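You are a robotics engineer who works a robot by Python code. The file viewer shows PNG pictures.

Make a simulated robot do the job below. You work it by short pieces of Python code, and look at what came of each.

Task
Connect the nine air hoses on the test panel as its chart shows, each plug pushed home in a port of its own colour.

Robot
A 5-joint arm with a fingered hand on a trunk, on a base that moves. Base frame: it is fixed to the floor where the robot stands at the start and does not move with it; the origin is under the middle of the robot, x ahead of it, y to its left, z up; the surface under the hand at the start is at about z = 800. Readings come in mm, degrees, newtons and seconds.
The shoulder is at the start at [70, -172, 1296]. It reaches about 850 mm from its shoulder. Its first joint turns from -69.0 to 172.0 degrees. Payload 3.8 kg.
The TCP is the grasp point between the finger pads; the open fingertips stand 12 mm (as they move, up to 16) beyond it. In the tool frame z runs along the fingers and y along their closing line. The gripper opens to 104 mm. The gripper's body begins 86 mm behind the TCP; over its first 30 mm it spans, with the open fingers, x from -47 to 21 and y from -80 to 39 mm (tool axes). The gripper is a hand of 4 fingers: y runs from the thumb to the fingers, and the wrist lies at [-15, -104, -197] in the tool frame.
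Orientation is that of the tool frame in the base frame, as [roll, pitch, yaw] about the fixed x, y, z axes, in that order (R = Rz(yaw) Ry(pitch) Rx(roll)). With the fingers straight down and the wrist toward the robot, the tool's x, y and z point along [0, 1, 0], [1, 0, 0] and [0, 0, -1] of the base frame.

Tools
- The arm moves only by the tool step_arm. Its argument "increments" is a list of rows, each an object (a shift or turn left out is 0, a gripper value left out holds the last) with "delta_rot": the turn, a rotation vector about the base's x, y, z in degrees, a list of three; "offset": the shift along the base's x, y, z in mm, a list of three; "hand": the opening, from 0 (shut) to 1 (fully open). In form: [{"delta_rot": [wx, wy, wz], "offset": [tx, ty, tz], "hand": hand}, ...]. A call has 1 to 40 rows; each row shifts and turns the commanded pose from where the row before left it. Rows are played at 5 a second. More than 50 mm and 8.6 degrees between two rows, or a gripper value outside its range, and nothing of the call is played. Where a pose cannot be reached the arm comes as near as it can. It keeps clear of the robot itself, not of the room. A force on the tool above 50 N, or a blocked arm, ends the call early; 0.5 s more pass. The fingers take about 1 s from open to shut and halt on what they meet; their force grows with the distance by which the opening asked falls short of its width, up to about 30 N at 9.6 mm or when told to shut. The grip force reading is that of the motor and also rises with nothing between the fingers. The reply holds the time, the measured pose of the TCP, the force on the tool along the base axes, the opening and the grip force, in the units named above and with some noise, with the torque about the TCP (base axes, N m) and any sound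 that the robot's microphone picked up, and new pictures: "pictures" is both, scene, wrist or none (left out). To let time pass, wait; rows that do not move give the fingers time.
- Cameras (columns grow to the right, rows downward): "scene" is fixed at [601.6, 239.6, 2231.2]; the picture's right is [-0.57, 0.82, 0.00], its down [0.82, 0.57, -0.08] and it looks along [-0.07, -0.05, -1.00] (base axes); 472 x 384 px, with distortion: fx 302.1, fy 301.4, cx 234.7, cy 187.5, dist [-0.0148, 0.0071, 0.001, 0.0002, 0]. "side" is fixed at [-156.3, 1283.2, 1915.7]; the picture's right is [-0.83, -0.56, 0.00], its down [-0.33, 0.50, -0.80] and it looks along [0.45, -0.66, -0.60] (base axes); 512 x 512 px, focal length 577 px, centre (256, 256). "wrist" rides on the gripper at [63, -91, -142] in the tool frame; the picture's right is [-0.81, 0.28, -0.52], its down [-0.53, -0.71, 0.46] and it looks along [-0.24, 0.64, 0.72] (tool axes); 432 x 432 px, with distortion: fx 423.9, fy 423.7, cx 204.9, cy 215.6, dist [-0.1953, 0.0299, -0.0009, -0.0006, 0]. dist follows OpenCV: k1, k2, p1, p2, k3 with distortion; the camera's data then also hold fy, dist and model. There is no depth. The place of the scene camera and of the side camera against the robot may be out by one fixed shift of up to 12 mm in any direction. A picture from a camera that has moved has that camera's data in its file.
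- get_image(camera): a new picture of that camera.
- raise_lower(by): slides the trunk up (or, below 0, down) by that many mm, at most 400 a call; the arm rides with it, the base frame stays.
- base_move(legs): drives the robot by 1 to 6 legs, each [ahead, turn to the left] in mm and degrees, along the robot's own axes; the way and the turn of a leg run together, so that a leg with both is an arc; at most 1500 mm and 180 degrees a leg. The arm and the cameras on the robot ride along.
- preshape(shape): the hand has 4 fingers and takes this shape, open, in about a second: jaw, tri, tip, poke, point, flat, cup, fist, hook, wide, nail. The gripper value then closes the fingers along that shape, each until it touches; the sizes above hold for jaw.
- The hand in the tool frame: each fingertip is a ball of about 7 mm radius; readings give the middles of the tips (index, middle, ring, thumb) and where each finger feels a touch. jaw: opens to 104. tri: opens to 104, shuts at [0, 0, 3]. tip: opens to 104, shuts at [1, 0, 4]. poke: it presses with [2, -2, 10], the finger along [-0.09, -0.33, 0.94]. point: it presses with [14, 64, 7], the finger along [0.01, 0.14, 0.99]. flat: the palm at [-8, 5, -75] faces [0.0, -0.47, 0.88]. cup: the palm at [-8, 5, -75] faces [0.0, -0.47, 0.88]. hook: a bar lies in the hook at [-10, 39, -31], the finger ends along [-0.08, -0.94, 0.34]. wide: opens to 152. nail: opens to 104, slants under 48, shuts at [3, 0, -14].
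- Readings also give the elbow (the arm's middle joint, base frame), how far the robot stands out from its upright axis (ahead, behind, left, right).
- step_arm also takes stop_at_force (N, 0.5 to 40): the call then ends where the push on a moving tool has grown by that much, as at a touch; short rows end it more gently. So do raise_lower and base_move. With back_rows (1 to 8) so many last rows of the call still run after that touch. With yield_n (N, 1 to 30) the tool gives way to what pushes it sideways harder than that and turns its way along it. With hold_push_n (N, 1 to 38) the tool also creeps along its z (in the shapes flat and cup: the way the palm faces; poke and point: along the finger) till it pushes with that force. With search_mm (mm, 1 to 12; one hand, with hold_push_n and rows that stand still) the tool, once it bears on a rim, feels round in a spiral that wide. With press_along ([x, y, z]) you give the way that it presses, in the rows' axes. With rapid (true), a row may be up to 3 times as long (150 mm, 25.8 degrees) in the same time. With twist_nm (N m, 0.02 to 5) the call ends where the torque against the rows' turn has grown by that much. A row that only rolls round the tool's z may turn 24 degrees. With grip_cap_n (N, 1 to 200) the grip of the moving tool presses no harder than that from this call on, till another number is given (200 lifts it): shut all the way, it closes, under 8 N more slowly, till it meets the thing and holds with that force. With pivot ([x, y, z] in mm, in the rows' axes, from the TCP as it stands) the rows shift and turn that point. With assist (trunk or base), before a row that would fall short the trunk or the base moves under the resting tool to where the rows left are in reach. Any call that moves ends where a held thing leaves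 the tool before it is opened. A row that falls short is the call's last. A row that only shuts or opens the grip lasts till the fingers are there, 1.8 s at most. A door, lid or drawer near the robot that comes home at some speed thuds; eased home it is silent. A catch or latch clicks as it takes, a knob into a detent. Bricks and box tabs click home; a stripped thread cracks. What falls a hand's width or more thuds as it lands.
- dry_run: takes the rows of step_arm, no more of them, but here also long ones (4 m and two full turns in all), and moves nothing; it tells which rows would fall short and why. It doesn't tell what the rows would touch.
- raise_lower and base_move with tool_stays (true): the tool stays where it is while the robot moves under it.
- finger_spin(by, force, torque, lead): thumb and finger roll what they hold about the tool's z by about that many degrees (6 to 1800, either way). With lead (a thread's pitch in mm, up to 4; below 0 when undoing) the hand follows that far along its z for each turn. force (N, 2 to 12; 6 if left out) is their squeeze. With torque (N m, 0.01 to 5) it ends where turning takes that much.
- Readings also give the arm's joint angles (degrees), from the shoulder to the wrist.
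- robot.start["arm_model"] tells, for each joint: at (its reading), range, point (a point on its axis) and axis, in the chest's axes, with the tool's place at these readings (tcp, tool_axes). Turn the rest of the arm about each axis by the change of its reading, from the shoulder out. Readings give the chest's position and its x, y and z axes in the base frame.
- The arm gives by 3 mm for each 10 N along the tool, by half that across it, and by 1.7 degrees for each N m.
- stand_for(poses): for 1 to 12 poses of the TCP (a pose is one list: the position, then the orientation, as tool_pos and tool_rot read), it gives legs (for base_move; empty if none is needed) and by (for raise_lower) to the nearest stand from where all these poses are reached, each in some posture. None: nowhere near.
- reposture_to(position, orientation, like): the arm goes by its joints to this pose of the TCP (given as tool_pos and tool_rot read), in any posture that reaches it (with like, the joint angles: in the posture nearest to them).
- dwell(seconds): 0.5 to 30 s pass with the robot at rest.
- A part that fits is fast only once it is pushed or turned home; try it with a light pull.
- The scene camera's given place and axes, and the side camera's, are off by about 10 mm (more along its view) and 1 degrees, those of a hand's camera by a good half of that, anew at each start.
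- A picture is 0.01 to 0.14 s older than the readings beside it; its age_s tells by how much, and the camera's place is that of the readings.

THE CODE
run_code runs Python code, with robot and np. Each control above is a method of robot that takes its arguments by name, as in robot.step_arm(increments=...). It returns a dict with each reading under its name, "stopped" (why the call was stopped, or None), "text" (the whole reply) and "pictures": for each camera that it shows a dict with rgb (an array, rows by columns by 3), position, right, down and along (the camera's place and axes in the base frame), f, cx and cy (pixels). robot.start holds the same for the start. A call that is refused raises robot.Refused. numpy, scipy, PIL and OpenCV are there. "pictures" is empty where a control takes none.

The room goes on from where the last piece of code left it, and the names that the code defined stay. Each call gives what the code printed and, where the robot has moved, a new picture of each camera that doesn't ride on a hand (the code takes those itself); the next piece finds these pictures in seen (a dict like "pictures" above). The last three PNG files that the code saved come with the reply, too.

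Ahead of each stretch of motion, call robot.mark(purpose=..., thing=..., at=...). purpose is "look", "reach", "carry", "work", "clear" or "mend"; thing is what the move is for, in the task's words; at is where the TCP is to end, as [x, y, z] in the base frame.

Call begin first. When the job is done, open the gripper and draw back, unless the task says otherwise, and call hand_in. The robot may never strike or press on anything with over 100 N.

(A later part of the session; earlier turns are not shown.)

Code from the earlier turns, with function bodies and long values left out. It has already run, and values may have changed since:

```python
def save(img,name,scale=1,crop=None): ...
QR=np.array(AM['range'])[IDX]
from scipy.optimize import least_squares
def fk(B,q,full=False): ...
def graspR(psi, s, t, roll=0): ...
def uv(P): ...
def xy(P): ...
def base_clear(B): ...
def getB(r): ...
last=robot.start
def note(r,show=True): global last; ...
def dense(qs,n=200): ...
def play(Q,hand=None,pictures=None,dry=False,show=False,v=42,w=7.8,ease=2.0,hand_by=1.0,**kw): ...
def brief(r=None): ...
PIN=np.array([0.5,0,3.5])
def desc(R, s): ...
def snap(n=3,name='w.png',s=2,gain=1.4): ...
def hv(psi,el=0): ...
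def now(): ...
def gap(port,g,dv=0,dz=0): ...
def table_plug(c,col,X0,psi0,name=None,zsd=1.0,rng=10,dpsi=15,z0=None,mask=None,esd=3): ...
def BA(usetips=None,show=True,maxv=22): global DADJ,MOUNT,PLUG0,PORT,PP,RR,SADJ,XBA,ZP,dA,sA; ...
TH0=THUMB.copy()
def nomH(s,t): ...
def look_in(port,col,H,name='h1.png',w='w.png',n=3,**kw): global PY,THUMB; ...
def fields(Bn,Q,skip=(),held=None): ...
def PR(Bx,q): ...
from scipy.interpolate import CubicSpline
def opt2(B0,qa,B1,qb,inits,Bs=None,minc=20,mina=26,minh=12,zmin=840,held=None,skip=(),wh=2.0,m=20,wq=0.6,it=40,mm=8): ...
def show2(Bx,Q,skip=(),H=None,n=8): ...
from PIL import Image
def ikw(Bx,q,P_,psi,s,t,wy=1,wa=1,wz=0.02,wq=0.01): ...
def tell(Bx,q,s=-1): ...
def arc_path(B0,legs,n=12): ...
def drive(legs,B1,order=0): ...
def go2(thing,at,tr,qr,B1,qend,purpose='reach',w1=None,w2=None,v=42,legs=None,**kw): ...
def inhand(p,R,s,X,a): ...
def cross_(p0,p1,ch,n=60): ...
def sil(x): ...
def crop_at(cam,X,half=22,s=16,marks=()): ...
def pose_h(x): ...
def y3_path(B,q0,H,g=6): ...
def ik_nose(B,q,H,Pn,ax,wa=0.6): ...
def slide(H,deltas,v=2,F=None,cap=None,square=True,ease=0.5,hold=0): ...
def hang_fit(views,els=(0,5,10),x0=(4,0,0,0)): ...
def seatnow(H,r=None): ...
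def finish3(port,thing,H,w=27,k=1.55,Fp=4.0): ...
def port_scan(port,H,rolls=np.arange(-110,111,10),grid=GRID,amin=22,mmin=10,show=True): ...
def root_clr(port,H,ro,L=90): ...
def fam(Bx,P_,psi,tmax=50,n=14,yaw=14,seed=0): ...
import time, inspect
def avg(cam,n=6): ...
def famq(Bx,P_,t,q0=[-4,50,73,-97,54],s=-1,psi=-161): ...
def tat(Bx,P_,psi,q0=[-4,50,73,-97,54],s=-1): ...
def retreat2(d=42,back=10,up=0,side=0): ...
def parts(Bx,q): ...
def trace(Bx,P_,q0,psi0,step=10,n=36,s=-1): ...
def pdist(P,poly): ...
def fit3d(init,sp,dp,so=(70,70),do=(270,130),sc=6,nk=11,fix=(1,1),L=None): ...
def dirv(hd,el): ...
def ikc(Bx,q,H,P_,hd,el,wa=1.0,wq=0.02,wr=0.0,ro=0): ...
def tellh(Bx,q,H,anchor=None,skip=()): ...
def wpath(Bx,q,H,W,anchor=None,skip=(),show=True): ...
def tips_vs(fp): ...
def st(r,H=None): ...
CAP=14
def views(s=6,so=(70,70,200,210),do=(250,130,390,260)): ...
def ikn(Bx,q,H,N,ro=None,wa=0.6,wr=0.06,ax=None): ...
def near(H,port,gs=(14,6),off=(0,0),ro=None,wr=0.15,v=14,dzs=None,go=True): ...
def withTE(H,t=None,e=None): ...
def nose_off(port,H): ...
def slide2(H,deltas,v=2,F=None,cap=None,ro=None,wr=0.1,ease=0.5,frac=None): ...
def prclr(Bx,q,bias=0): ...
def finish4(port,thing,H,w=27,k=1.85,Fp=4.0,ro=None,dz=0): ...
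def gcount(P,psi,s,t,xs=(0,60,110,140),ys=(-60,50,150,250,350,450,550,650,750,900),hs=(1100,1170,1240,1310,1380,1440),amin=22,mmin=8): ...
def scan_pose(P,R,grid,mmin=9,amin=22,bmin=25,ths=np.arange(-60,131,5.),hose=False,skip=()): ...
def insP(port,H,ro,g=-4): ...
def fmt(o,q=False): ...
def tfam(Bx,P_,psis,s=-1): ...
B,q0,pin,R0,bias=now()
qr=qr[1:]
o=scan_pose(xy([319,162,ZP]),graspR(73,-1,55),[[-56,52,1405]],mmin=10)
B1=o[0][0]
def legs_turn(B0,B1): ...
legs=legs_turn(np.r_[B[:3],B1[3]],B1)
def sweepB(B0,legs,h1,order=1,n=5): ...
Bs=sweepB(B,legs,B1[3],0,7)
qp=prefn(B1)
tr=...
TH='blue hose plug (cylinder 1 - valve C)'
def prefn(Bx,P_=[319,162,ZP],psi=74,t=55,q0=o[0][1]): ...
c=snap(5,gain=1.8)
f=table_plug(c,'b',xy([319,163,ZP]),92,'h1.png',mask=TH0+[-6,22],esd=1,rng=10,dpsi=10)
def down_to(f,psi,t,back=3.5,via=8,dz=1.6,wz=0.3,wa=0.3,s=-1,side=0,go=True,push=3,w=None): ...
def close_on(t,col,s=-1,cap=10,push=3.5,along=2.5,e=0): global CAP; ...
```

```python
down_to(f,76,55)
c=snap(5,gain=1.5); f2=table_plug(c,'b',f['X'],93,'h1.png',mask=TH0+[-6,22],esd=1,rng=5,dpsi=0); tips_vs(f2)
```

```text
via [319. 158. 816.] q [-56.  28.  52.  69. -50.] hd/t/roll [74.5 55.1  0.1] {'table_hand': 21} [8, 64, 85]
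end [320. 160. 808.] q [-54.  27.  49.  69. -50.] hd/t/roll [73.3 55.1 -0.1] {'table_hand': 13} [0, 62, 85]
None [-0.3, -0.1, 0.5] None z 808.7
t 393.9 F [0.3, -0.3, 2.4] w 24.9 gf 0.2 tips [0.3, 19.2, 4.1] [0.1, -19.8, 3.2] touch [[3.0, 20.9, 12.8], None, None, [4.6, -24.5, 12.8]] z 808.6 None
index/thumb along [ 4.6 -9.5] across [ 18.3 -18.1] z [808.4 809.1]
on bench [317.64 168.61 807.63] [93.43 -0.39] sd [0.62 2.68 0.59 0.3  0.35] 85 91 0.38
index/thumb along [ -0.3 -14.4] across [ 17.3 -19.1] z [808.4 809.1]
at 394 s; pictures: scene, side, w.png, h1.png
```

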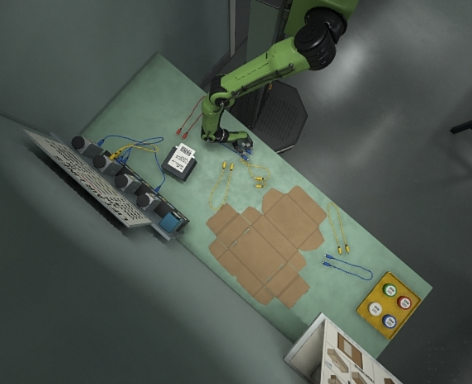

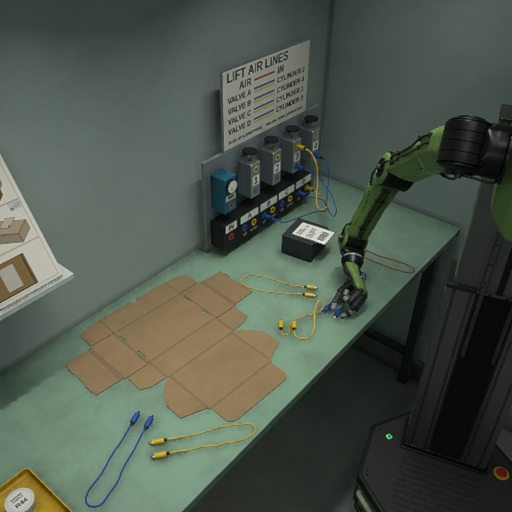

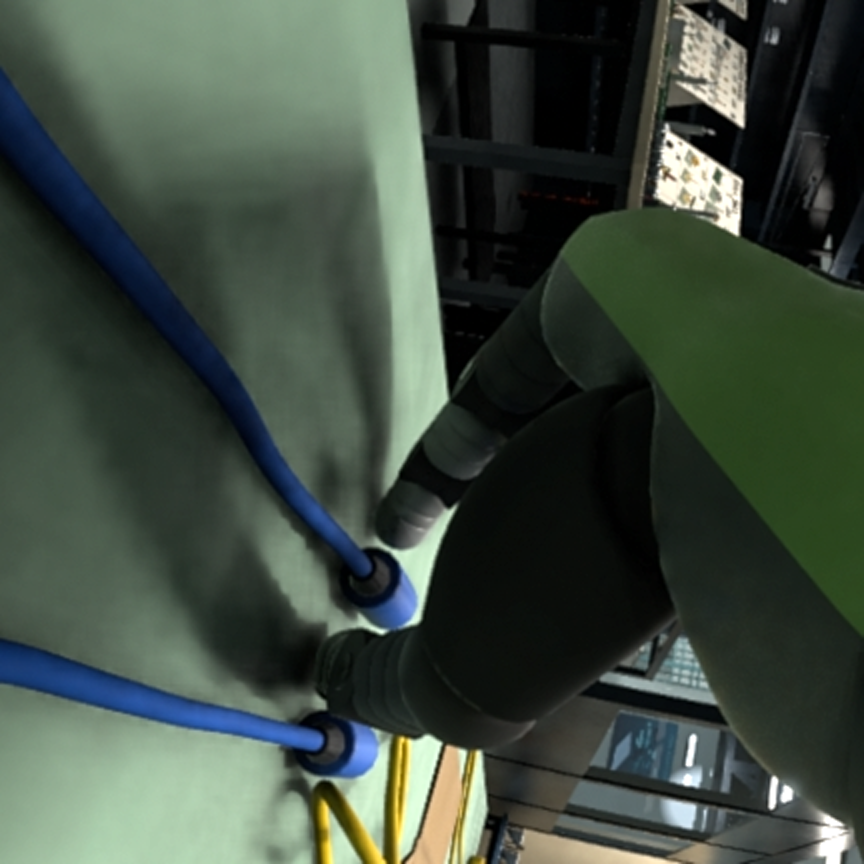

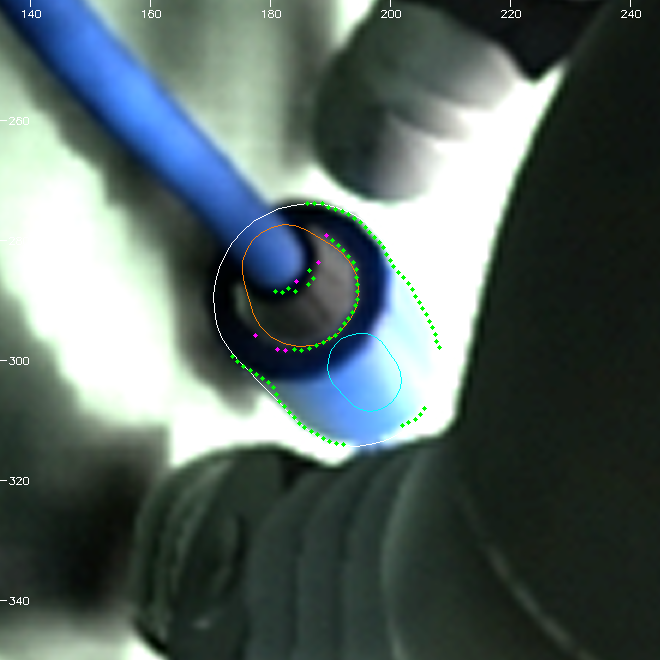

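```python
H=close_on(55,'b',along=4,e=6)
```

```text
t 395.6 F [-1.1, -0.3, 4.6] w 10.2 gf 9.6 tips [1.3, 11.2, 5.1] [-0.3, -13.3, 2.5] touch [[0.2, 8.5, 6.8], None, None, [1.1, -8.6, 1.6]] z 806.8 [0.4 1.2]
in hand [-1.5  -0.06  8.51 58.36  6.34] sd [0.6  0.58 1.04 1.34 1.25] 39 40 0.43
rings {}
plug centre from the tips middle: along 5.1, outward 0.8; tips apart 24.7 w 10.2 gf 9.6 [[0.2, 8.5, 6.8], None, None, [1.1, -8.6, 1.6]]
   e from the tips -3.2
at 396 s; pictures: scene, side, w.png, h1.png
```

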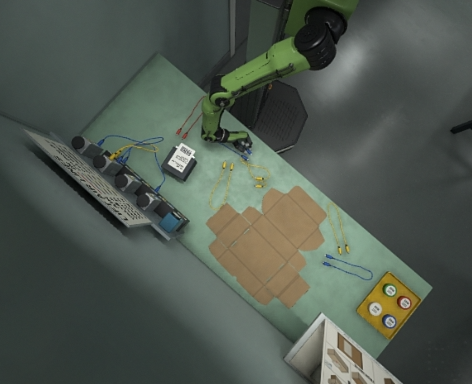

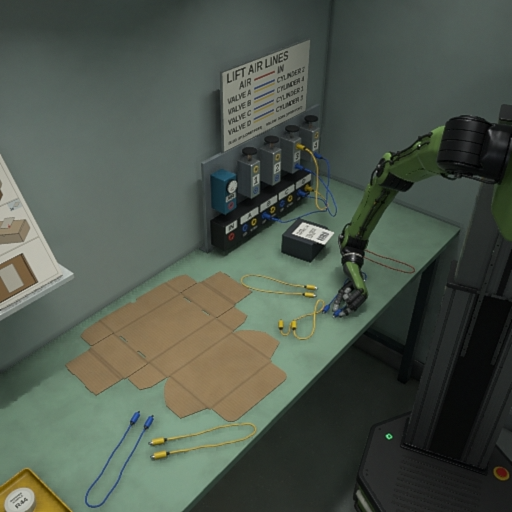

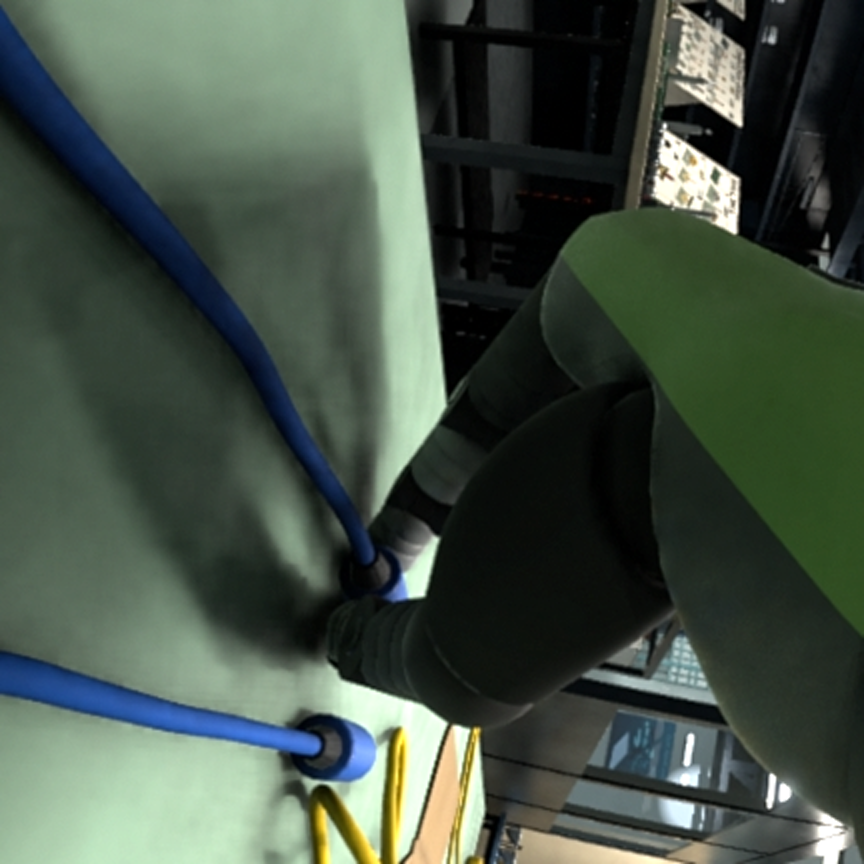

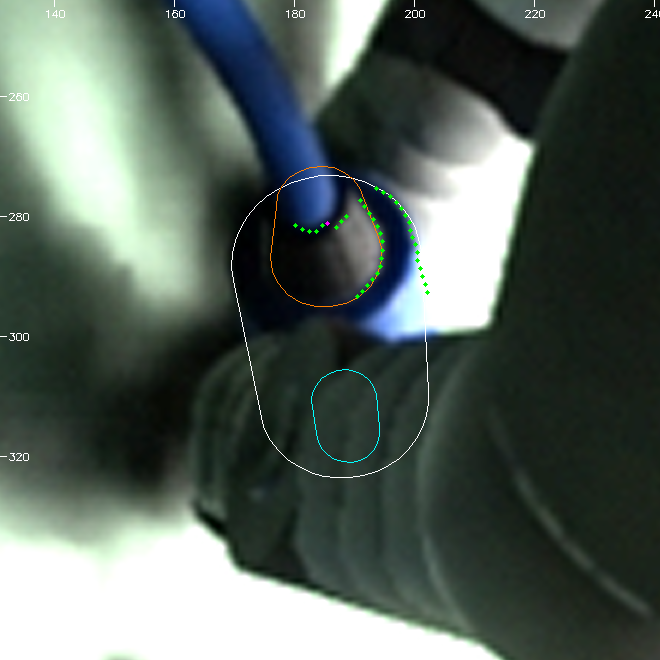

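```python
B,q0,pin,R0,bias=now(); Hp=withTE(H,58,2)
for ro in (-50,-60,-70,-80): print(ro,root_clr('1b',Hp,ro),fmt(scan_pose(*insP('1b',Hp,ro),[[B[0],B[1],h] for h in (1350,1405,1450,1490)]),True))
```

```text
-50 {'1y': -1} (24,1350 [31, 18, 75, -65, -104] m41 b218) (27,1405 [27, 20, 68, -55, -101] m43 b221) (30,1450 [25, 22, 61, -47, -97] m45 b226) (34,1490 [23, 25, 53, -39, -93] m48 b232) (81,1490 [-52, 62, 59, -21, 2] m14 b161)
-60 {'1y': 8} (36,1350 [22, 32, 80, -70, -97] m45 b235) (40,1405 [16, 34, 74, -61, -90] m54 b226) (44,1450 [12, 37, 67, -53, -84] m60 b217) (50,1490 [7, 40, 59, -45, -77] m57 b206)
-70 {} (45,1350 [13, 42, 82, -74, -91] m41 b216) (49,1405 [6, 44, 74, -65, -83] m50 b207) (54,1450 [1, 46, 67, -57, -75] m58 b197) (60,1490 [-4, 47, 58, -49, -68] m56 b187)
-80 {} (52,1350 [4, 49, 81, -77, -86] m38 b202) (57,1405 [-2, 50, 73, -69, -78] m46 b192) (62,1450 [-7, 50, 64, -61, -71] m54 b184) (68,1490 [-10, 49, 52, -52, -64] m50 b175)
at 396 s; pictures: none, as the robot has not moved
```

```python
o=scan_pose(*insP('1b',Hp,-75),[[B[0],B[1],1450]]); B1=o[0][0]; print(fmt(o,True))
qi=ikn(B1,o[0][1],Hp,gap('1b',24),-72,wr=0.05); print('ins',tellh(B1,qi,Hp))
def ikpos(Bx,q,H,P_,wq=1.0):
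    q0_=np.array(q,float)
    def res_(x): p,R=fk(Bx,x)[:2]; return np.r_[(p+R@H['X']-xy(P_))*3,(x-q0_)*wq*0.1,np.maximum(0,12-np.minimum(x-QR[:,0],QR[:,1]-x))*2]
    return least_squares(res_,q0_).x
for P_ in ([640,40,1020],[560,70,1100],[470,90,1200],[420,40,1260],[380,-40,1265]):
    for w in (0,0.5):
        q_=ikpos(B1,qi*(1-w)+q0*w,Hp,P_); print(w,tellh(B1,q_,Hp),'| before turn',uv(PR(B,q_)[0]).round(0))
```

```text
(58,1450 [-3, 48, 65, -59, -73] m56 b190)
ins [697.  21. 987.] hd -0 el 0 roll -74 q [ -9.  49.  75. -64. -68.] [24, 157, 85] {}
0 [ 640.   40. 1020.] hd -2 el -1 roll -77 q [-14.  49.  91. -81. -66.] [81, 215, 85] {} | before turn [449. 521. 976.]
0.5 [ 640.   40. 1020.] hd 80 el 8 roll -47 q [-46.  70.  55.  53. -69.] [80, 122, 32] {} | before turn [456. 519. 975.]
0 [ 560.   70. 1100.] hd 1 el 0 roll -78 q [ -19.   52.  118. -103.  -63.] [156, 322, 85] {} | before turn [ 370.  488. 1056.]
0.5 [ 560.   70. 1100.] hd 101 el 27 roll -34 q [-44.  71.  51.  86. -75.] [83, 110, 74] {} | before turn [ 378.  487. 1054.]
0 [ 472.   90. 1199.] hd 12 el 10 roll -60 q [ -40.   76.  151. -108.  -28.] [268, 305, 85] {} | before turn [ 293.  441. 1154.]
0.5 [ 470.   90. 1200.] hd 156 el 38 roll -50 q [ -46.   76.   60.  104. -115.] [110, 106, 85] {} | before turn [ 300.  444. 1152.]
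0 [ 424.   41. 1256.] hd 18 el 11 roll -70 q [ -54.   89.  167. -126.  -21.] [334, 338, 85] {} | before turn [ 292.  372. 1211.]
0.5 [ 420.   41. 1259.] hd -167 el 21 roll -46 q [ -54.   84.   63.  117. -161.] [171, 108, 85] {} | before turn [ 296.  377. 1212.]
0 [ 385.  -40. 1259.] hd 6 el 7 roll -77 q [ -60.   79.  172. -138.  -20.] [370, 291, 85] {} | before turn [ 318.  287. 1214.]
0.5 [ 380.  -38. 1263.] hd -163 el 35 roll -31 q [ -61.   74.   66.  128. -162.] [191, 159, 85] {} | before turn [ 320.  291. 1215.]
at 396 s; pictures: none, as the robot has not moved
```

```python
def poly(Pts,n):
    P_=np.array(Pts,float); s_=np.r_[0,np.cumsum(np.linalg.norm(np.diff(P_,axis=0),axis=1))]
    from scipy.interpolate import PchipInterpolator
    return (CubicSpline(s_,P_,bc_type='natural') if len(P_)>2 else PchipInterpolator(s_,P_))(np.linspace(0,s_[-1],n))
def optp(segs,qa,qb,H=None,sweeps=(),init=None,wP=0.25,wv=0.5,wacc=1.2,minc=22,mina=28,minh=15,mm=10,skip=(),elmin=None,it=60,wh=1.5,extra=None,free_end=False):
    """segs: list of (B, desired uv points [n,3]); the last knot of one segment is the first of the next (arm still while the base moves through sweeps[i])"""
    rows=[];k=0
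    for j,(Bx,Pd) in enumerate(segs):
        for i,p in enumerate(Pd): rows.append((k+i,np.array(Bx,float),p,1.0))
        k+=len(Pd)-1
        if j<len(segs)-1:
            for b in sweeps[j]: rows.append((k,np.array(b,float),np.zeros(3),0.0))
    N=k+1; idx=np.array([r[0] for r in rows]); Bn=np.array([r[1] for r in rows]); Pd=np.array([r[2] for r in rows]); w=np.array([r[3] for r in rows]); junc=np.cumsum([len(s_[1])-1 for s_ in segs])[:-1]
    Q=np.linspace(qa,qb,N) if init is None else np.array([np.interp(np.linspace(0,1,N),np.linspace(0,1,len(init)+2),c_) for c_ in np.array([qa]+list(init)+[qb]).T]).T
    def loc(Qr,lims=None):
        F=fields(Bn,Qr,skip,H); Rm=F[4]; P_=F[3]+(uv(Rm@(H['X']-PIN)) if H else 0); mg=np.minimum(Qr-QR[:,0],QR[:,1]-Qr)
        if lims is None: return F,P_
        out=[(P_-Pd)*(w*wP)[:,None],np.maximum(0,lims[0]-F[0])[:,None]*3,np.maximum(0,lims[1]-F[1])[:,None]*3,np.maximum(0,lims[2]-F[2])[:,None]*wh,np.maximum(0,mm-mg)*5]
        if elmin is not None and H: out.append(np.maximum(0,elmin-np.degrees(np.arcsin((Rm@H['a'])[:,2])))[:,None]*0.7)
        if extra: out.append(extra(Bn,Qr,F,P_))
        return np.concatenate(out,1)
    F,P_=loc(Q[idx]); d0=np.linalg.norm(Pd-Pd[0],axis=1)+(w==0)*1e3; d1=np.linalg.norm(Pd-Pd[-1],axis=1)+(w==0)*1e3
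    lims=[np.minimum(L,np.minimum(F[i][0]+d0*sl,F[i][-1]+d1*sl+(1e3 if free_end else 0))-0.5) for i,(L,sl) in enumerate(((minc,0.25),(mina,0.1),(minh,0.15)))]
    D1=np.diff(np.eye(N),axis=0)*wv; D2=np.diff(np.eye(N),2,axis=0)*wacc
    for j in junc: D2[j-1]=0
    A=np.kron(D1.T@D1+D2.T@D2,np.eye(5)); fr=np.ones(N,bool); fr[0]=False; fr[-1]=free_end; fm=np.repeat(fr,5)
    def cost(Q): return (loc(Q[idx],lims)**2).sum()+Q.ravel()@A@Q.ravel()
    lam=1.0; c0=cost(Q)
    for k in range(it):
        Qr=Q[idx]; r0=loc(Qr,lims); J=np.stack([(loc(Qr+np.eye(5)[j]*0.3,lims)-loc(Qr-np.eye(5)[j]*0.3,lims))/0.6 for j in range(5)],2)
        Hs=A.copy(); g=A@Q.ravel()
        for r_,i in enumerate(idx): Hs[5*i:5*i+5,5*i:5*i+5]+=J[r_].T@J[r_]; g[5*i:5*i+5]+=J[r_].T@r0[r_]
        best=None
        for l in lam*np.array([0.1,1,8,60]):
            d=np.zeros(5*N); d[fm]=-np.linalg.solve(Hs[np.ix_(fm,fm)]+np.eye(fm.sum())*l,g[fm]); Qn=Q+d.reshape(N,5); c_=cost(Qn)
            if best is None or c_<best[0]: best=(c_,Qn,l)
        if best[0]>c0*(1-3e-4):
            if best[0]<c0: c0,Q=best[:2]
            break
        c0,Q,lam=best
    out=[];k=0
    for Bx,Pd_ in segs: out.append(Q[k:k+len(Pd_)]); k+=len(Pd_)-1
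    print('cost %.0f'%c0); return out
def showp(Bx,Qk,H=None,step=2,anchor=None,skip=()):
    for q in list(Qk[::step])+([Qk[-1]] if (len(Qk)-1)%step else []): print('  ',tellh(np.array(Bx,float),q,H or nomH(-1,55),anchor,skip))
def turn_uv(P_,B0,B1):
    p=xy(P_)-np.r_[B0[:2],0]; a=np.radians(B1[2]-B0[2]); return uv(np.r_[B1[:2],0]+[p[0]*np.cos(a)-p[1]*np.sin(a),p[0]*np.sin(a)+p[1]*np.cos(a),p[2]+B1[3]-B0[3]])
Pm=[350,260,1130]; Pm2=turn_uv(Pm,B,B1); print(Pm2)
P0=uv(pin); sw=sweepB(B,[[0,B1[2]-B[2]]],B1[3],1,6)
segs=[(B,poly([P0,P0+[2,6,40],[330,205,980],Pm],12)),(B1,poly([Pm2,[500,60,1160],[590,75,1085],[660,36,1003],[697,21,987]],14))]
Qs=optp(segs,q0,qi,Hp,[sw],elmin=-10)
showp(B,Qs[0],Hp); showp(B1,Qs[1],Hp)
```

```text
[ 384.    -80.97 1174.3 ]
cost 3459
   [319. 167. 807.] hd 81 el -3 roll 0 q [-54.  27.  49.  69. -50.] [0, 64, 85] {'table_hand': 13}
   [321. 172. 867.] hd 96 el 16 roll -11 q [-56.  29.  48.  82. -74.] [42, 55, 85] {}
   [325. 189. 928.] hd 117 el 33 roll -26 q [-56.  32.  46.  93. -97.] [48, 49, 85] {}
   [330. 208. 986.] hd 145 el 41 roll -41 q [ -56.   38.   46.  101. -119.] [93, 62, 85] {}
   [ 336.  235. 1034.] hd 173 el 37 roll -51 q [ -56.   45.   48.  105. -139.] [136, 93, 85] {}
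   [ 337.  271. 1069.] hd -168 el 25 roll -56 q [ -56.   54.   50.  105. -155.] [181, 141, 85] {}
   [ 335.  291. 1085.] hd -160 el 20 roll -55 q [ -56.   59.   52.  105. -162.] [194, 137, 85] {}
   [ 394.  -48. 1129.] hd 156 el 20 roll -55 q [ -56.   59.   52.  105. -162.] [174, 189, 85] {}
   [ 430.   -7. 1162.] hd 164 el 19 roll -59 q [ -56.   70.   54.  105. -156.] [152, 144, 82] {}
   [ 470.   36. 1172.] hd 164 el 16 roll -68 q [ -56.   79.   54.  100. -146.] [121, 108, 85] {}
   [ 521.   71. 1145.] hd 154 el 8 roll -80 q [ -56.   84.   54.   87. -134.] [97, 99, 85] {}
   [ 579.   88. 1081.] hd 133 el -2 roll -81 q [ -55.   83.   58.   63. -120.] [67, 103, 85] {}
   [ 642.   81. 1001.] hd 95 el -8 roll -78 q [ -48.   72.   70.   22. -102.] [81, 147, 85] {}
   [702.  37. 973.] hd 34 el -2 roll -79 q [-26.  55.  78. -34. -80.] [23, 173, 85] {}
   [697.  21. 987.] hd -0 el 0 roll -74 q [ -9.  49.  75. -64. -68.] [24, 157, 85] {}
at 396 s; pictures: none, as the robot has not moved
```

```python
for ro in (-110,-100,-90,-80,-70,-60,-50,-40,-30,-20,-10): print(ro,root_clr('1b',Hp,ro),fmt([x for x in scan_pose(*insP('1b',Hp,ro),[[B[0],B[1],h] for h in (1405,1450,1490)],ths=np.arange(30,131,2.5)) if x[0][2]>55],True))
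```

```text
-110 {'AIR': 7} (77,1405 [-20, 55, 56, -75, -75] m40 b165) (85,1450 [-19, 50, 35, -61, -70] m33 b155)
-100 {} (70,1405 [-15, 55, 63, -74, -74] m41 b173) (77,1450 [-17, 52, 50, -65, -69] m48 b165)
-90 {} (64,1405 [-9, 54, 69, -72, -75] m43 b182) (69,1450 [-12, 52, 58, -64, -69] m51 b173) (76,1490 [-14, 50, 43, -53, -64] m41 b165)
-80 {} (57,1405 [-2, 50, 73, -69, -78] m46 b192) (62,1450 [-7, 50, 64, -61, -71] m54 b184) (68,1490 [-10, 49, 52, -52, -64] m50 b175)
-70 {} (60,1490 [-4, 47, 58, -49, -68] m56 b187)
-60 {'1y': 8} 
-50 {'1y': -1} (81,1490 [-52, 62, 59, -21, 2] m14 b161)
-40 {'1y': -6} (66,1450 [-47, 72, 73, -23, 2] m19 b177) (69,1490 [-38, 62, 63, -19, -9] m28 b174)
-30 {'1y': -2} (57,1405 [-41, 78, 81, -21, 5] m25 b193) (60,1450 [-35, 67, 72, -17, -5] m31 b187) (62,1490 [-29, 59, 63, -12, -14] m37 b183)
-20 {'1y': 8} (56,1450 [-27, 63, 70, -9, -8] m39 b194) (58,1490 [-22, 56, 60, -3, -15] m44 b191)
-10 {'1y': 0}
at 396 s; pictures: none, as the robot has not moved
```

```python
Pm=[340,205,1010]; Pm2=turn_uv(Pm,B,B1); print(Pm2)
segs=[(B,poly([P0,P0+[2,5,40],Pm],9)),(B1,poly([Pm2,[470,-20,1105],[580,55,1085],[660,38,1005],[697,21,987]],16))]
for init in ([[-56,35,60,70,-60],[-56,50,90,20,-50],[-40,60,120,-50,-50]],[[-56,35,60,70,-60],[-50,55,70,60,-70],[-40,65,90,0,-60]]):
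    Qs=optp(segs,q0,qi,Hp,[sw],elmin=-10,init=init,wv=0.7)
    showp(B,Qs[0],Hp); showp(B1,Qs[1],Hp)
```

```text
[ 339.04 -114.19 1054.3 ]
cost 3743
   [319. 167. 807.] hd 81 el -3 roll 0 q [-54.  27.  49.  69. -50.] [0, 64, 85] {'table_hand': 13}
   [321. 169. 858.] hd 91 el 11 roll -4 q [-56.  29.  47.  82. -64.] [38, 55, 85] {}
   [326. 180. 909.] hd 102 el 25 roll -10 q [-56.  31.  46.  93. -77.] [45, 50, 85] {}
   [332. 194. 957.] hd 115 el 36 roll -19 q [-56.  35.  45. 101. -91.] [52, 53, 85] {}
   [338. 216. 994.] hd 133 el 43 roll -28 q [ -56.   39.   45.  105. -103.] [91, 67, 85] {}
   [ 345. -105. 1038.] hd 90 el 43 roll -28 q [ -56.   39.   45.  105. -103.] [161, 109, 85] {}
   [ 389.  -79. 1068.] hd 104 el 43 roll -33 q [ -56.   49.   48.  105. -105.] [186, 136, 85] {}
   [ 434.  -47. 1094.] hd 115 el 39 roll -39 q [ -56.   58.   49.  104. -105.] [169, 174, 74] {}
   [ 484.   -9. 1106.] hd 122 el 30 roll -46 q [ -56.   68.   50.   98. -104.] [124, 146, 54] {}
   [ 535.   34. 1099.] hd 122 el 19 roll -54 q [ -55.   76.   52.   86. -101.] [81, 112, 82] {}
   [ 589.   69. 1058.] hd 112 el 7 roll -62 q [-53.  77.  58.  63. -96.] [63, 111, 85] {}
   [650.  75. 994.] hd 82 el -2 roll -70 q [-46.  70.  70.  22. -87.] [82, 149, 85] {}
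   [702.  39. 970.] hd 30 el -0 roll -75 q [-25.  55.  77. -34. -75.] [21, 171, 85] {}
   [697.  21. 987.] hd -0 el 0 roll -74 q [ -9.  49.  75. -64. -68.] [24, 157, 85] {}
cost 3740
   [319. 167. 807.] hd 81 el -3 roll 0 q [-54.  27.  49.  69. -50.] [0, 64, 85] {'table_hand': 13}
   [321. 169. 858.] hd 91 el 11 roll -4 q [-56.  29.  47.  82. -64.] [38, 55, 85] {}
   [326. 180. 909.] hd 102 el 25 roll -10 q [-56.  31.  46.  93. -77.] [45, 50, 85] {}
   [332. 194. 957.] hd 115 el 37 roll -19 q [-56.  35.  45. 101. -91.] [52, 53, 85] {}
   [338. 216. 994.] hd 133 el 43 roll -28 q [ -56.   39.   45.  105. -103.] [91, 67, 85] {}
   [ 345. -105. 1038.] hd 90 el 43 roll -28 q [ -56.   39.   45.  105. -103.] [161, 109, 85] {}
   [ 389.  -79. 1068.] hd 104 el 43 roll -33 q [ -56.   49.   48.  105. -105.] [186, 136, 85] {}
   [ 434.  -47. 1094.] hd 115 el 39 roll -39 q [ -56.   58.   49.  104. -105.] [169, 173, 75] {}
   [ 484.   -9. 1106.] hd 122 el 30 roll -46 q [ -56.   68.   49.   98. -104.] [125, 147, 53] {}
   [ 535.   34. 1099.] hd 122 el 19 roll -55 q [ -55.   75.   51.   86. -101.] [82, 112, 80] {}
   [ 589.   68. 1059.] hd 112 el 7 roll -62 q [-52.  77.  57.  63. -96.] [64, 111, 85] {}
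   [650.  75. 994.] hd 83 el -1 roll -70 q [-45.  69.  69.  23. -87.] [82, 149, 84] {}
   [702.  40. 969.] hd 31 el -0 roll -74 q [-25.  55.  77. -33. -75.] [22, 170, 85] {}
   [697.  21. 987.] hd -0 el 0 roll -74 q [ -9.  49.  75. -64. -68.] [24, 157, 85] {}
at 396 s; pictures: none, as the robot has not moved
```

```python
Pm=[372,225,965]; Pm2=turn_uv(Pm,B,B1); print(Pm2)
segs=[(B,poly([P0,P0+[6,8,40],Pm],9)),(B1,poly([Pm2,[500,-30,1070],[590,45,1060],[655,35,1003],[697,21,987]],16))]
def ex(Bn,Qr,F,P_): return np.maximum(0,np.abs(uv(F[4]@Hp['a'])[:,1])-0.15-np.maximum(0,690-P_[:,0])*0.02)[:,None]*(P_[:,0]>600)[:,None]*40
Qs=optp(segs,q0,qi,Hp,[sw],elmin=-10,init=[[-56,35,60,70,-60],[-56,50,90,20,-50],[-40,60,120,-50,-50]],wv=0.9,wP=0.16,extra=ex)
showp(B,Qs[0],Hp); showp(B1,Qs[1],Hp)
```

```text
[ 376.06 -121.54 1009.3 ]
cost 4073
   [319. 167. 807.] hd 81 el -3 roll 0 q [-54.  27.  49.  69. -50.] [0, 64, 85] {'table_hand': 13}
   [326. 172. 848.] hd 88 el 5 roll 1 q [-55.  30.  48.  79. -55.] [38, 53, 85] {}
   [338. 187. 888.] hd 95 el 13 roll -0 q [-56.  33.  46.  88. -60.] [44, 50, 85] {}
   [353. 208. 924.] hd 102 el 20 roll -3 q [-56.  38.  45.  95. -65.] [39, 65, 85] {}
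   [370. 231. 958.] hd 111 el 25 roll -8 q [-56.  43.  43. 100. -69.] [68, 85, 85] {}
   [ 379. -116. 1003.] hd 67 el 25 roll -8 q [-56.  43.  43. 100. -69.] [148, 104, 85] {}
   [ 420.  -91. 1027.] hd 78 el 27 roll -14 q [-56.  51.  45.  99. -73.] [154, 129, 85] {}
   [ 462.  -59. 1044.] hd 88 el 25 roll -22 q [-56.  58.  47.  95. -76.] [155, 166, 73] {}
   [ 506.  -17. 1047.] hd 96 el 20 roll -31 q [-56.  66.  51.  86. -79.] [143, 158, 35] {}
   [ 555.   35. 1031.] hd 97 el 12 roll -42 q [-54.  71.  58.  68. -79.] [107, 138, 39] {}
   [611.  75. 997.] hd 85 el 4 roll -54 q [-48.  70.  67.  38. -77.] [93, 147, 70] {}
   [656.  70. 961.] hd 57 el 1 roll -64 q [-39.  61.  77.  -1. -73.] [55, 174, 85] {}
   [684.  33. 954.] hd 19 el -1 roll -71 q [-21.  51.  78. -43. -69.] [40, 165, 84] {}
   [697.  21. 987.] hd -0 el 0 roll -74 q [ -9.  49.  75. -64. -68.] [24, 157, 85] {}
at 396 s; pictures: none, as the robot has not moved
```

```python
src=inspect.getsource(optp).replace("    lims=[np.minimum","    w=w*(1+3*np.exp(-d0/35)+(0 if free_end else 3*np.exp(-d1/50)))\n    lims=[np.minimum",1); exec(src); OPTP_SRC=src
Qs=optp(segs,q0,qi,Hp,[sw],elmin=-10,init=[[-56,35,60,70,-60],[-56,50,90,20,-50],[-40,60,120,-50,-50]],wv=0.9,wP=0.16,extra=ex)
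showp(B,Qs[0],Hp); showp(B1,Qs[1],Hp)
robot.mark(purpose='carry',thing=TH,at=[float(x) for x in gap('1b',31).round(0)])
r=play(dense(list(Qs[0]),120),v=36,grip_cap_n=CAP); brief(); st(r,H)
drive([[0,B1[2]-getB(last)[2]]],B1,1); st(last,H)
def views2(s=4,so=(110,70,290,230),do=(220,130,450,330)): views(s,so,do)
views2()
```

```text
cost 4831
   [319. 167. 807.] hd 81 el -3 roll 0 q [-54.  27.  49.  69. -50.] [0, 64, 85] {'table_hand': 13}
   [325. 171. 850.] hd 88 el 5 roll 1 q [-56.  30.  48.  80. -55.] [39, 53, 85] {}
   [337. 187. 889.] hd 95 el 13 roll -1 q [-56.  33.  46.  88. -60.] [44, 50, 85] {}
   [353. 207. 925.] hd 102 el 20 roll -4 q [-56.  38.  44.  95. -65.] [39, 65, 85] {}
   [370. 231. 959.] hd 111 el 25 roll -8 q [-56.  43.  43. 100. -70.] [68, 85, 85] {}
   [ 379. -116. 1003.] hd 68 el 25 roll -8 q [-56.  43.  43. 100. -70.] [148, 104, 85] {}
   [ 420.  -92. 1027.] hd 78 el 27 roll -15 q [-56.  51.  45.  99. -74.] [154, 128, 85] {}
   [ 462.  -59. 1045.] hd 89 el 26 roll -23 q [-56.  58.  47.  95. -77.] [155, 166, 74] {}
   [ 507.  -16. 1049.] hd 97 el 20 roll -33 q [-56.  66.  51.  86. -80.] [140, 156, 34] {}
   [ 555.   35. 1032.] hd 99 el 10 roll -44 q [-56.  73.  58.  67. -81.] [99, 133, 45] {}
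   [609.  73. 998.] hd 89 el -1 roll -57 q [-53.  75.  70.  35. -79.] [92, 145, 82] {}
   [654.  67. 976.] hd 61 el -5 roll -70 q [-45.  68.  82.  -6. -74.] [70, 190, 85] {}
   [684.  32. 976.] hd 21 el -1 roll -75 q [-25.  54.  83. -47. -69.] [39, 181, 85] {}
   [697.  21. 987.] hd -0 el 0 roll -74 q [ -9.  49.  75. -64. -68.] [24, 157, 85] {}
t 397.6 tcp uv [373.5 222.9 957. ] B [ -57.7   52.4  101.7 1405.6] q [-56.3  43.4  43.3  99.7 -70.7] F uv [-0.8 -0.8 -0.8] w 9.2 gf 5.9 bias [ 0.1  0.1 -0. ] [ 0.1  0.  -0.1] stopped None
t 397.6 F [-0.9, -0.7, -0.8] w 9.2 gf 5.9 tips [1.0, 10.0, 4.1] [0.5, -13.9, 3.6] touch [[0.4, 5.9, 4.9], None, None, [0.6, -8.3, 1.2]] z 956.2 [-0.6  0.2]
landed [ -57.9   51.8   57.7 1450.6] wanted [ -58.3   52.6   58.5 1450. ]
t 401.2 F [-0.1, 0.0, 0.2] w 8.1 gf 6.5 tips [1.5, 11.4, 5.4] [0.0, -13.4, 3.0] touch [[0.2, 5.7, 5.2], None, None, [0.6, -8.5, 3.4]] z 1001.4 [-0.2  1.3]
at 402 s; pictures: scene, side, sd.png, sc.png
```

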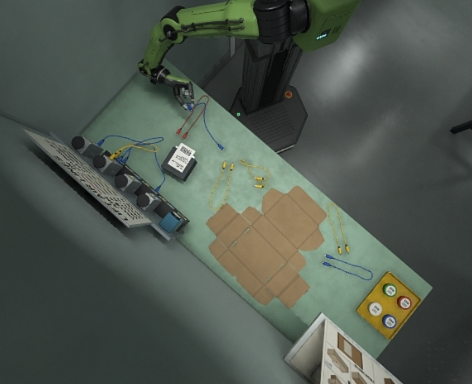

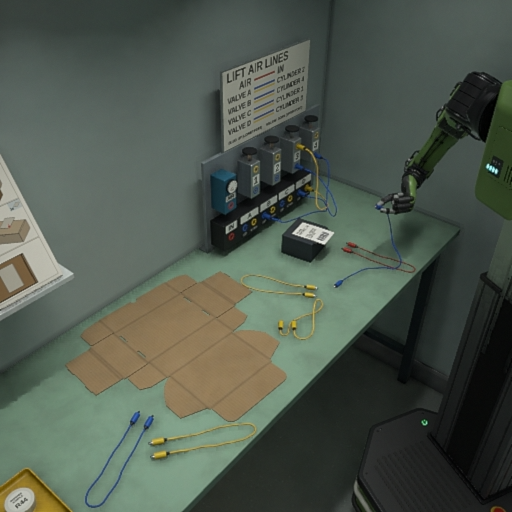

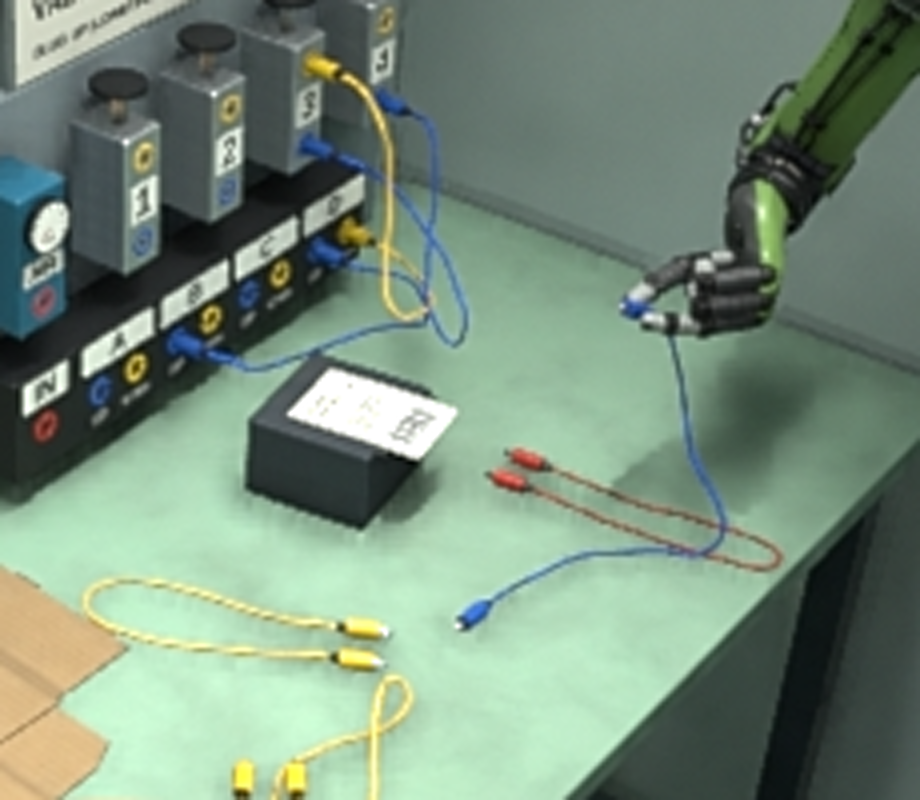

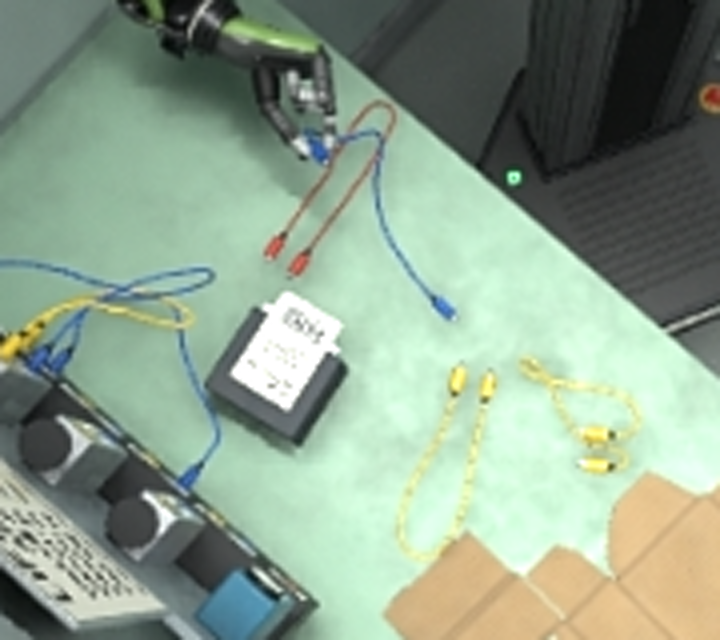

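```python
H=look_in(None,'b',H,sx=2,st=4,se=5,dts=(0,),rng=2.4)
B,q0,pin,R0,bias=now(); qi=ikn(B,qi,H,gap('1b',24),-74,wr=0.05); print(tellh(B,qi,H))
segs=[(B,poly([uv(pin),[440,-30,1075],[510,62,1090],[600,72,1050],[660,35,1003],[697,21,987]],18))]
Qs=optp(segs,q0,qi,H,elmin=-10,init=list(Qs[1][1:-1]),wv=0.9,wP=0.22,extra=ex); showp(B,Qs[0],H)
```

```text
in hand [-0.97 -0.91  7.31 56.23  7.67] sd [0.4  0.52 0.91 0.53 1.14] 47 57 0.4
rings {}
plug centre from the tips middle: along 3.5, outward 0.3; tips apart 25.0 w 8.1 gf 6.5 [[0.2, 5.7, 5.2], None, None, [0.6, -8.5, 3.4]]
   e from the tips -2.7
[697.  21. 987.] hd 0 el -0 roll -61 q [-12.  50.  77. -58. -54.] [24, 162, 85] {}
cost 4328
   [ 377. -124. 1002.] hd 74 el 26 roll -9 q [-56.  43.  43. 100. -71.] [149, 97, 85] {}
   [ 402.  -90. 1033.] hd 83 el 30 roll -11 q [-56.  49.  47. 102. -73.] [166, 128, 85] {}
   [ 429.  -49. 1062.] hd 94 el 32 roll -14 q [-56.  57.  52. 101. -75.] [169, 173, 73] {}
   [ 457.   -1. 1081.] hd 104 el 30 roll -20 q [-56.  65.  56.  96. -76.] [166, 172, 58] {}
   [ 490.   47. 1084.] hd 111 el 23 roll -28 q [-55.  73.  60.  87. -77.] [131, 139, 73] {}
   [ 539.   85. 1062.] hd 109 el 11 roll -38 q [-55.  79.  64.  69. -76.] [96, 124, 85] {}
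   [ 600.   97. 1019.] hd 95 el -3 roll -51 q [-53.  79.  71.  40. -72.] [88, 136, 85] {}
   [650.  73. 988.] hd 66 el -9 roll -63 q [-48.  73.  82.  -1. -65.] [83, 183, 85] {}
   [683.  32. 985.] hd 24 el -2 roll -65 q [-28.  57.  85. -41. -57.] [39, 191, 85] {}
   [697.  21. 987.] hd 0 el -0 roll -61 q [-12.  50.  77. -58. -54.] [24, 162, 85] {}
at 402 s; pictures: w.png, h1.png
```

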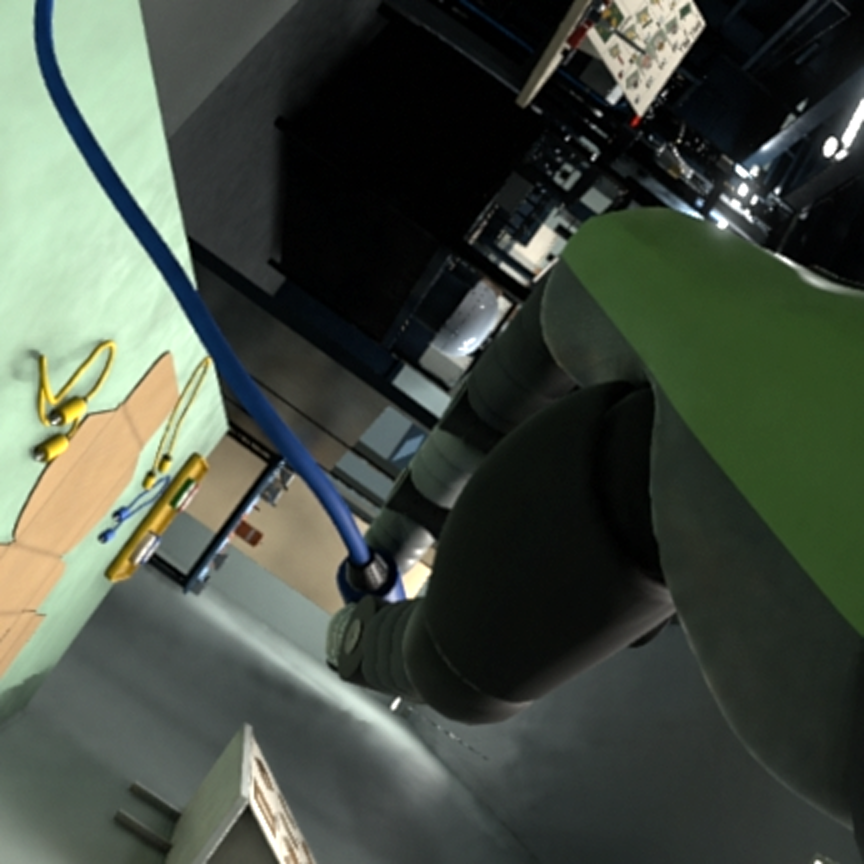

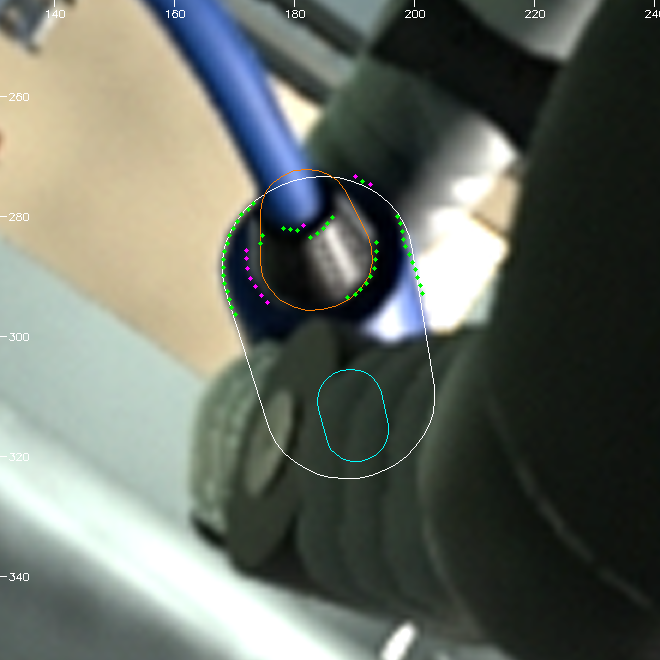

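```python
r=play(dense(list(Qs[0]),200),v=36,grip_cap_n=CAP,ease=2.5); brief(); st(r,H)
H=look_in('1b','b',H,sx=2,st=4,se=5,dts=(0,),rng=2.4); Image.open('w.png').save('w1.png'); views2()
```

```text
t 407.3 tcp uv [690.4  24.5 985.2] B [ -57.    51.4   57.7 1449.5] q [-12.   50.3  77.  -58.2 -53.6] F uv [0.5 0.2 0.2] w 9.1 gf 6.3 bias [-1.1  0.8 -1.6] [0.1 0.  0.1] stopped None
t 407.3 F [0.5, 0.2, 0.2] w 9.1 gf 6.3 tips [0.3, 10.9, 4.7] [1.7, -13.0, 2.3] touch [[1.2, 6.1, 3.8], None, None, [0.9, -7.9, 3.0]] z 984.9 [-0.   2.8]
in hand [-0.89 -0.83  7.45 52.09  2.53] sd [0.38 0.51 0.87 0.5  0.97] 56 56 0.24
rings {'Ab': ([0.0, 0.6], 11.82, 41), 'Ay': ([0.3, 0.5], 11.87, 48), 'By': ([0.5, 0.3], 11.93, 48)}
plug centre from the tips middle: along 4.3, outward 0.9; tips apart 24.1 w 9.1 gf 6.3 [[1.2, 6.1, 3.8], None, None, [0.9, -7.9, 3.0]]
   e from the tips -6.6
nose-port uv [-24.9   0.2   1. ] axis off deg [1.3 6.2]
at 407 s; pictures: scene, side, w1.png, sd.png, sc.png
```

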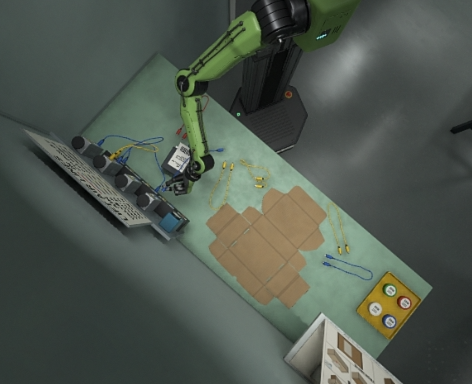

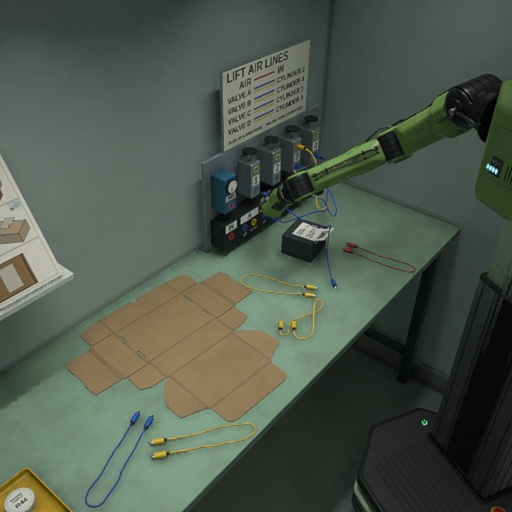

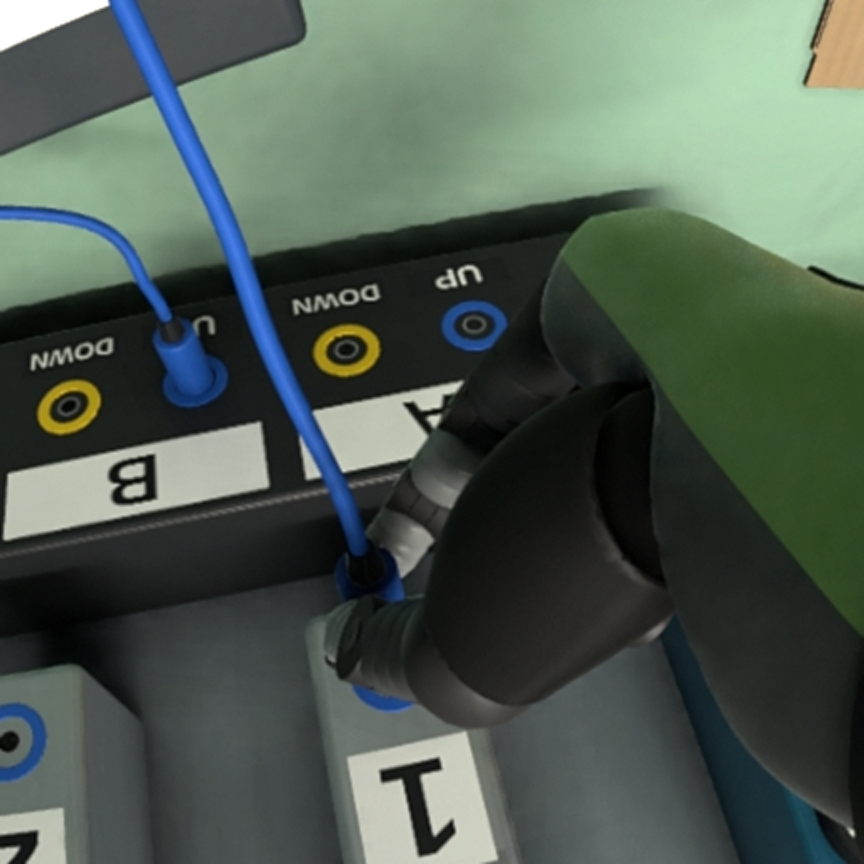

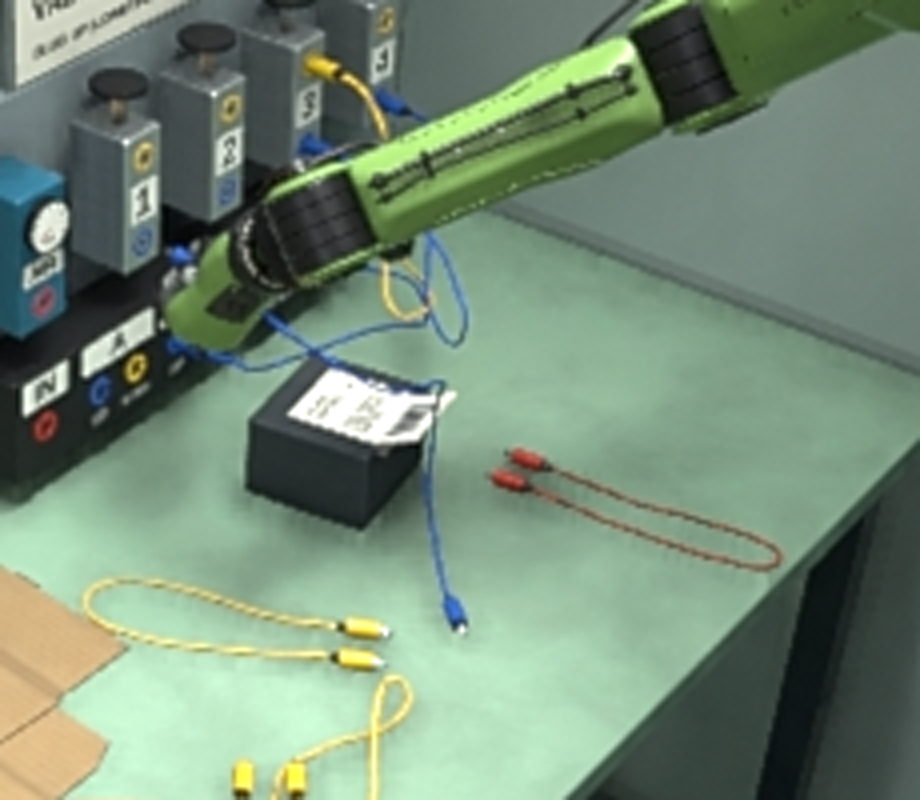

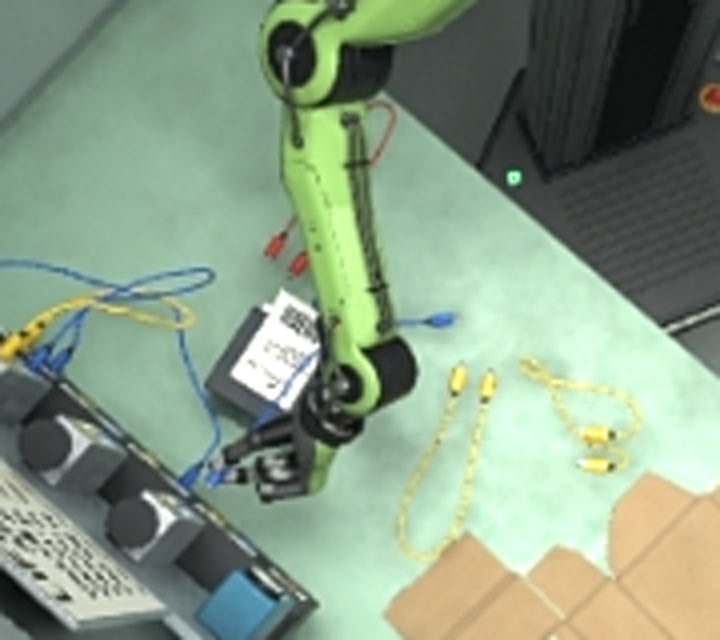

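```python
S=avg('side',8); C=avg('scene',8)
save(np.clip(S['rgb']*1.25,0,255).astype(np.uint8),'sd.png',12,(275,205,355,295)); save(np.clip(C['rgb']*1.1,0,255).astype(np.uint8),'sc.png',12,(155,130,235,190))
```

```text
at 407 s; pictures: sd.png, sc.png
```

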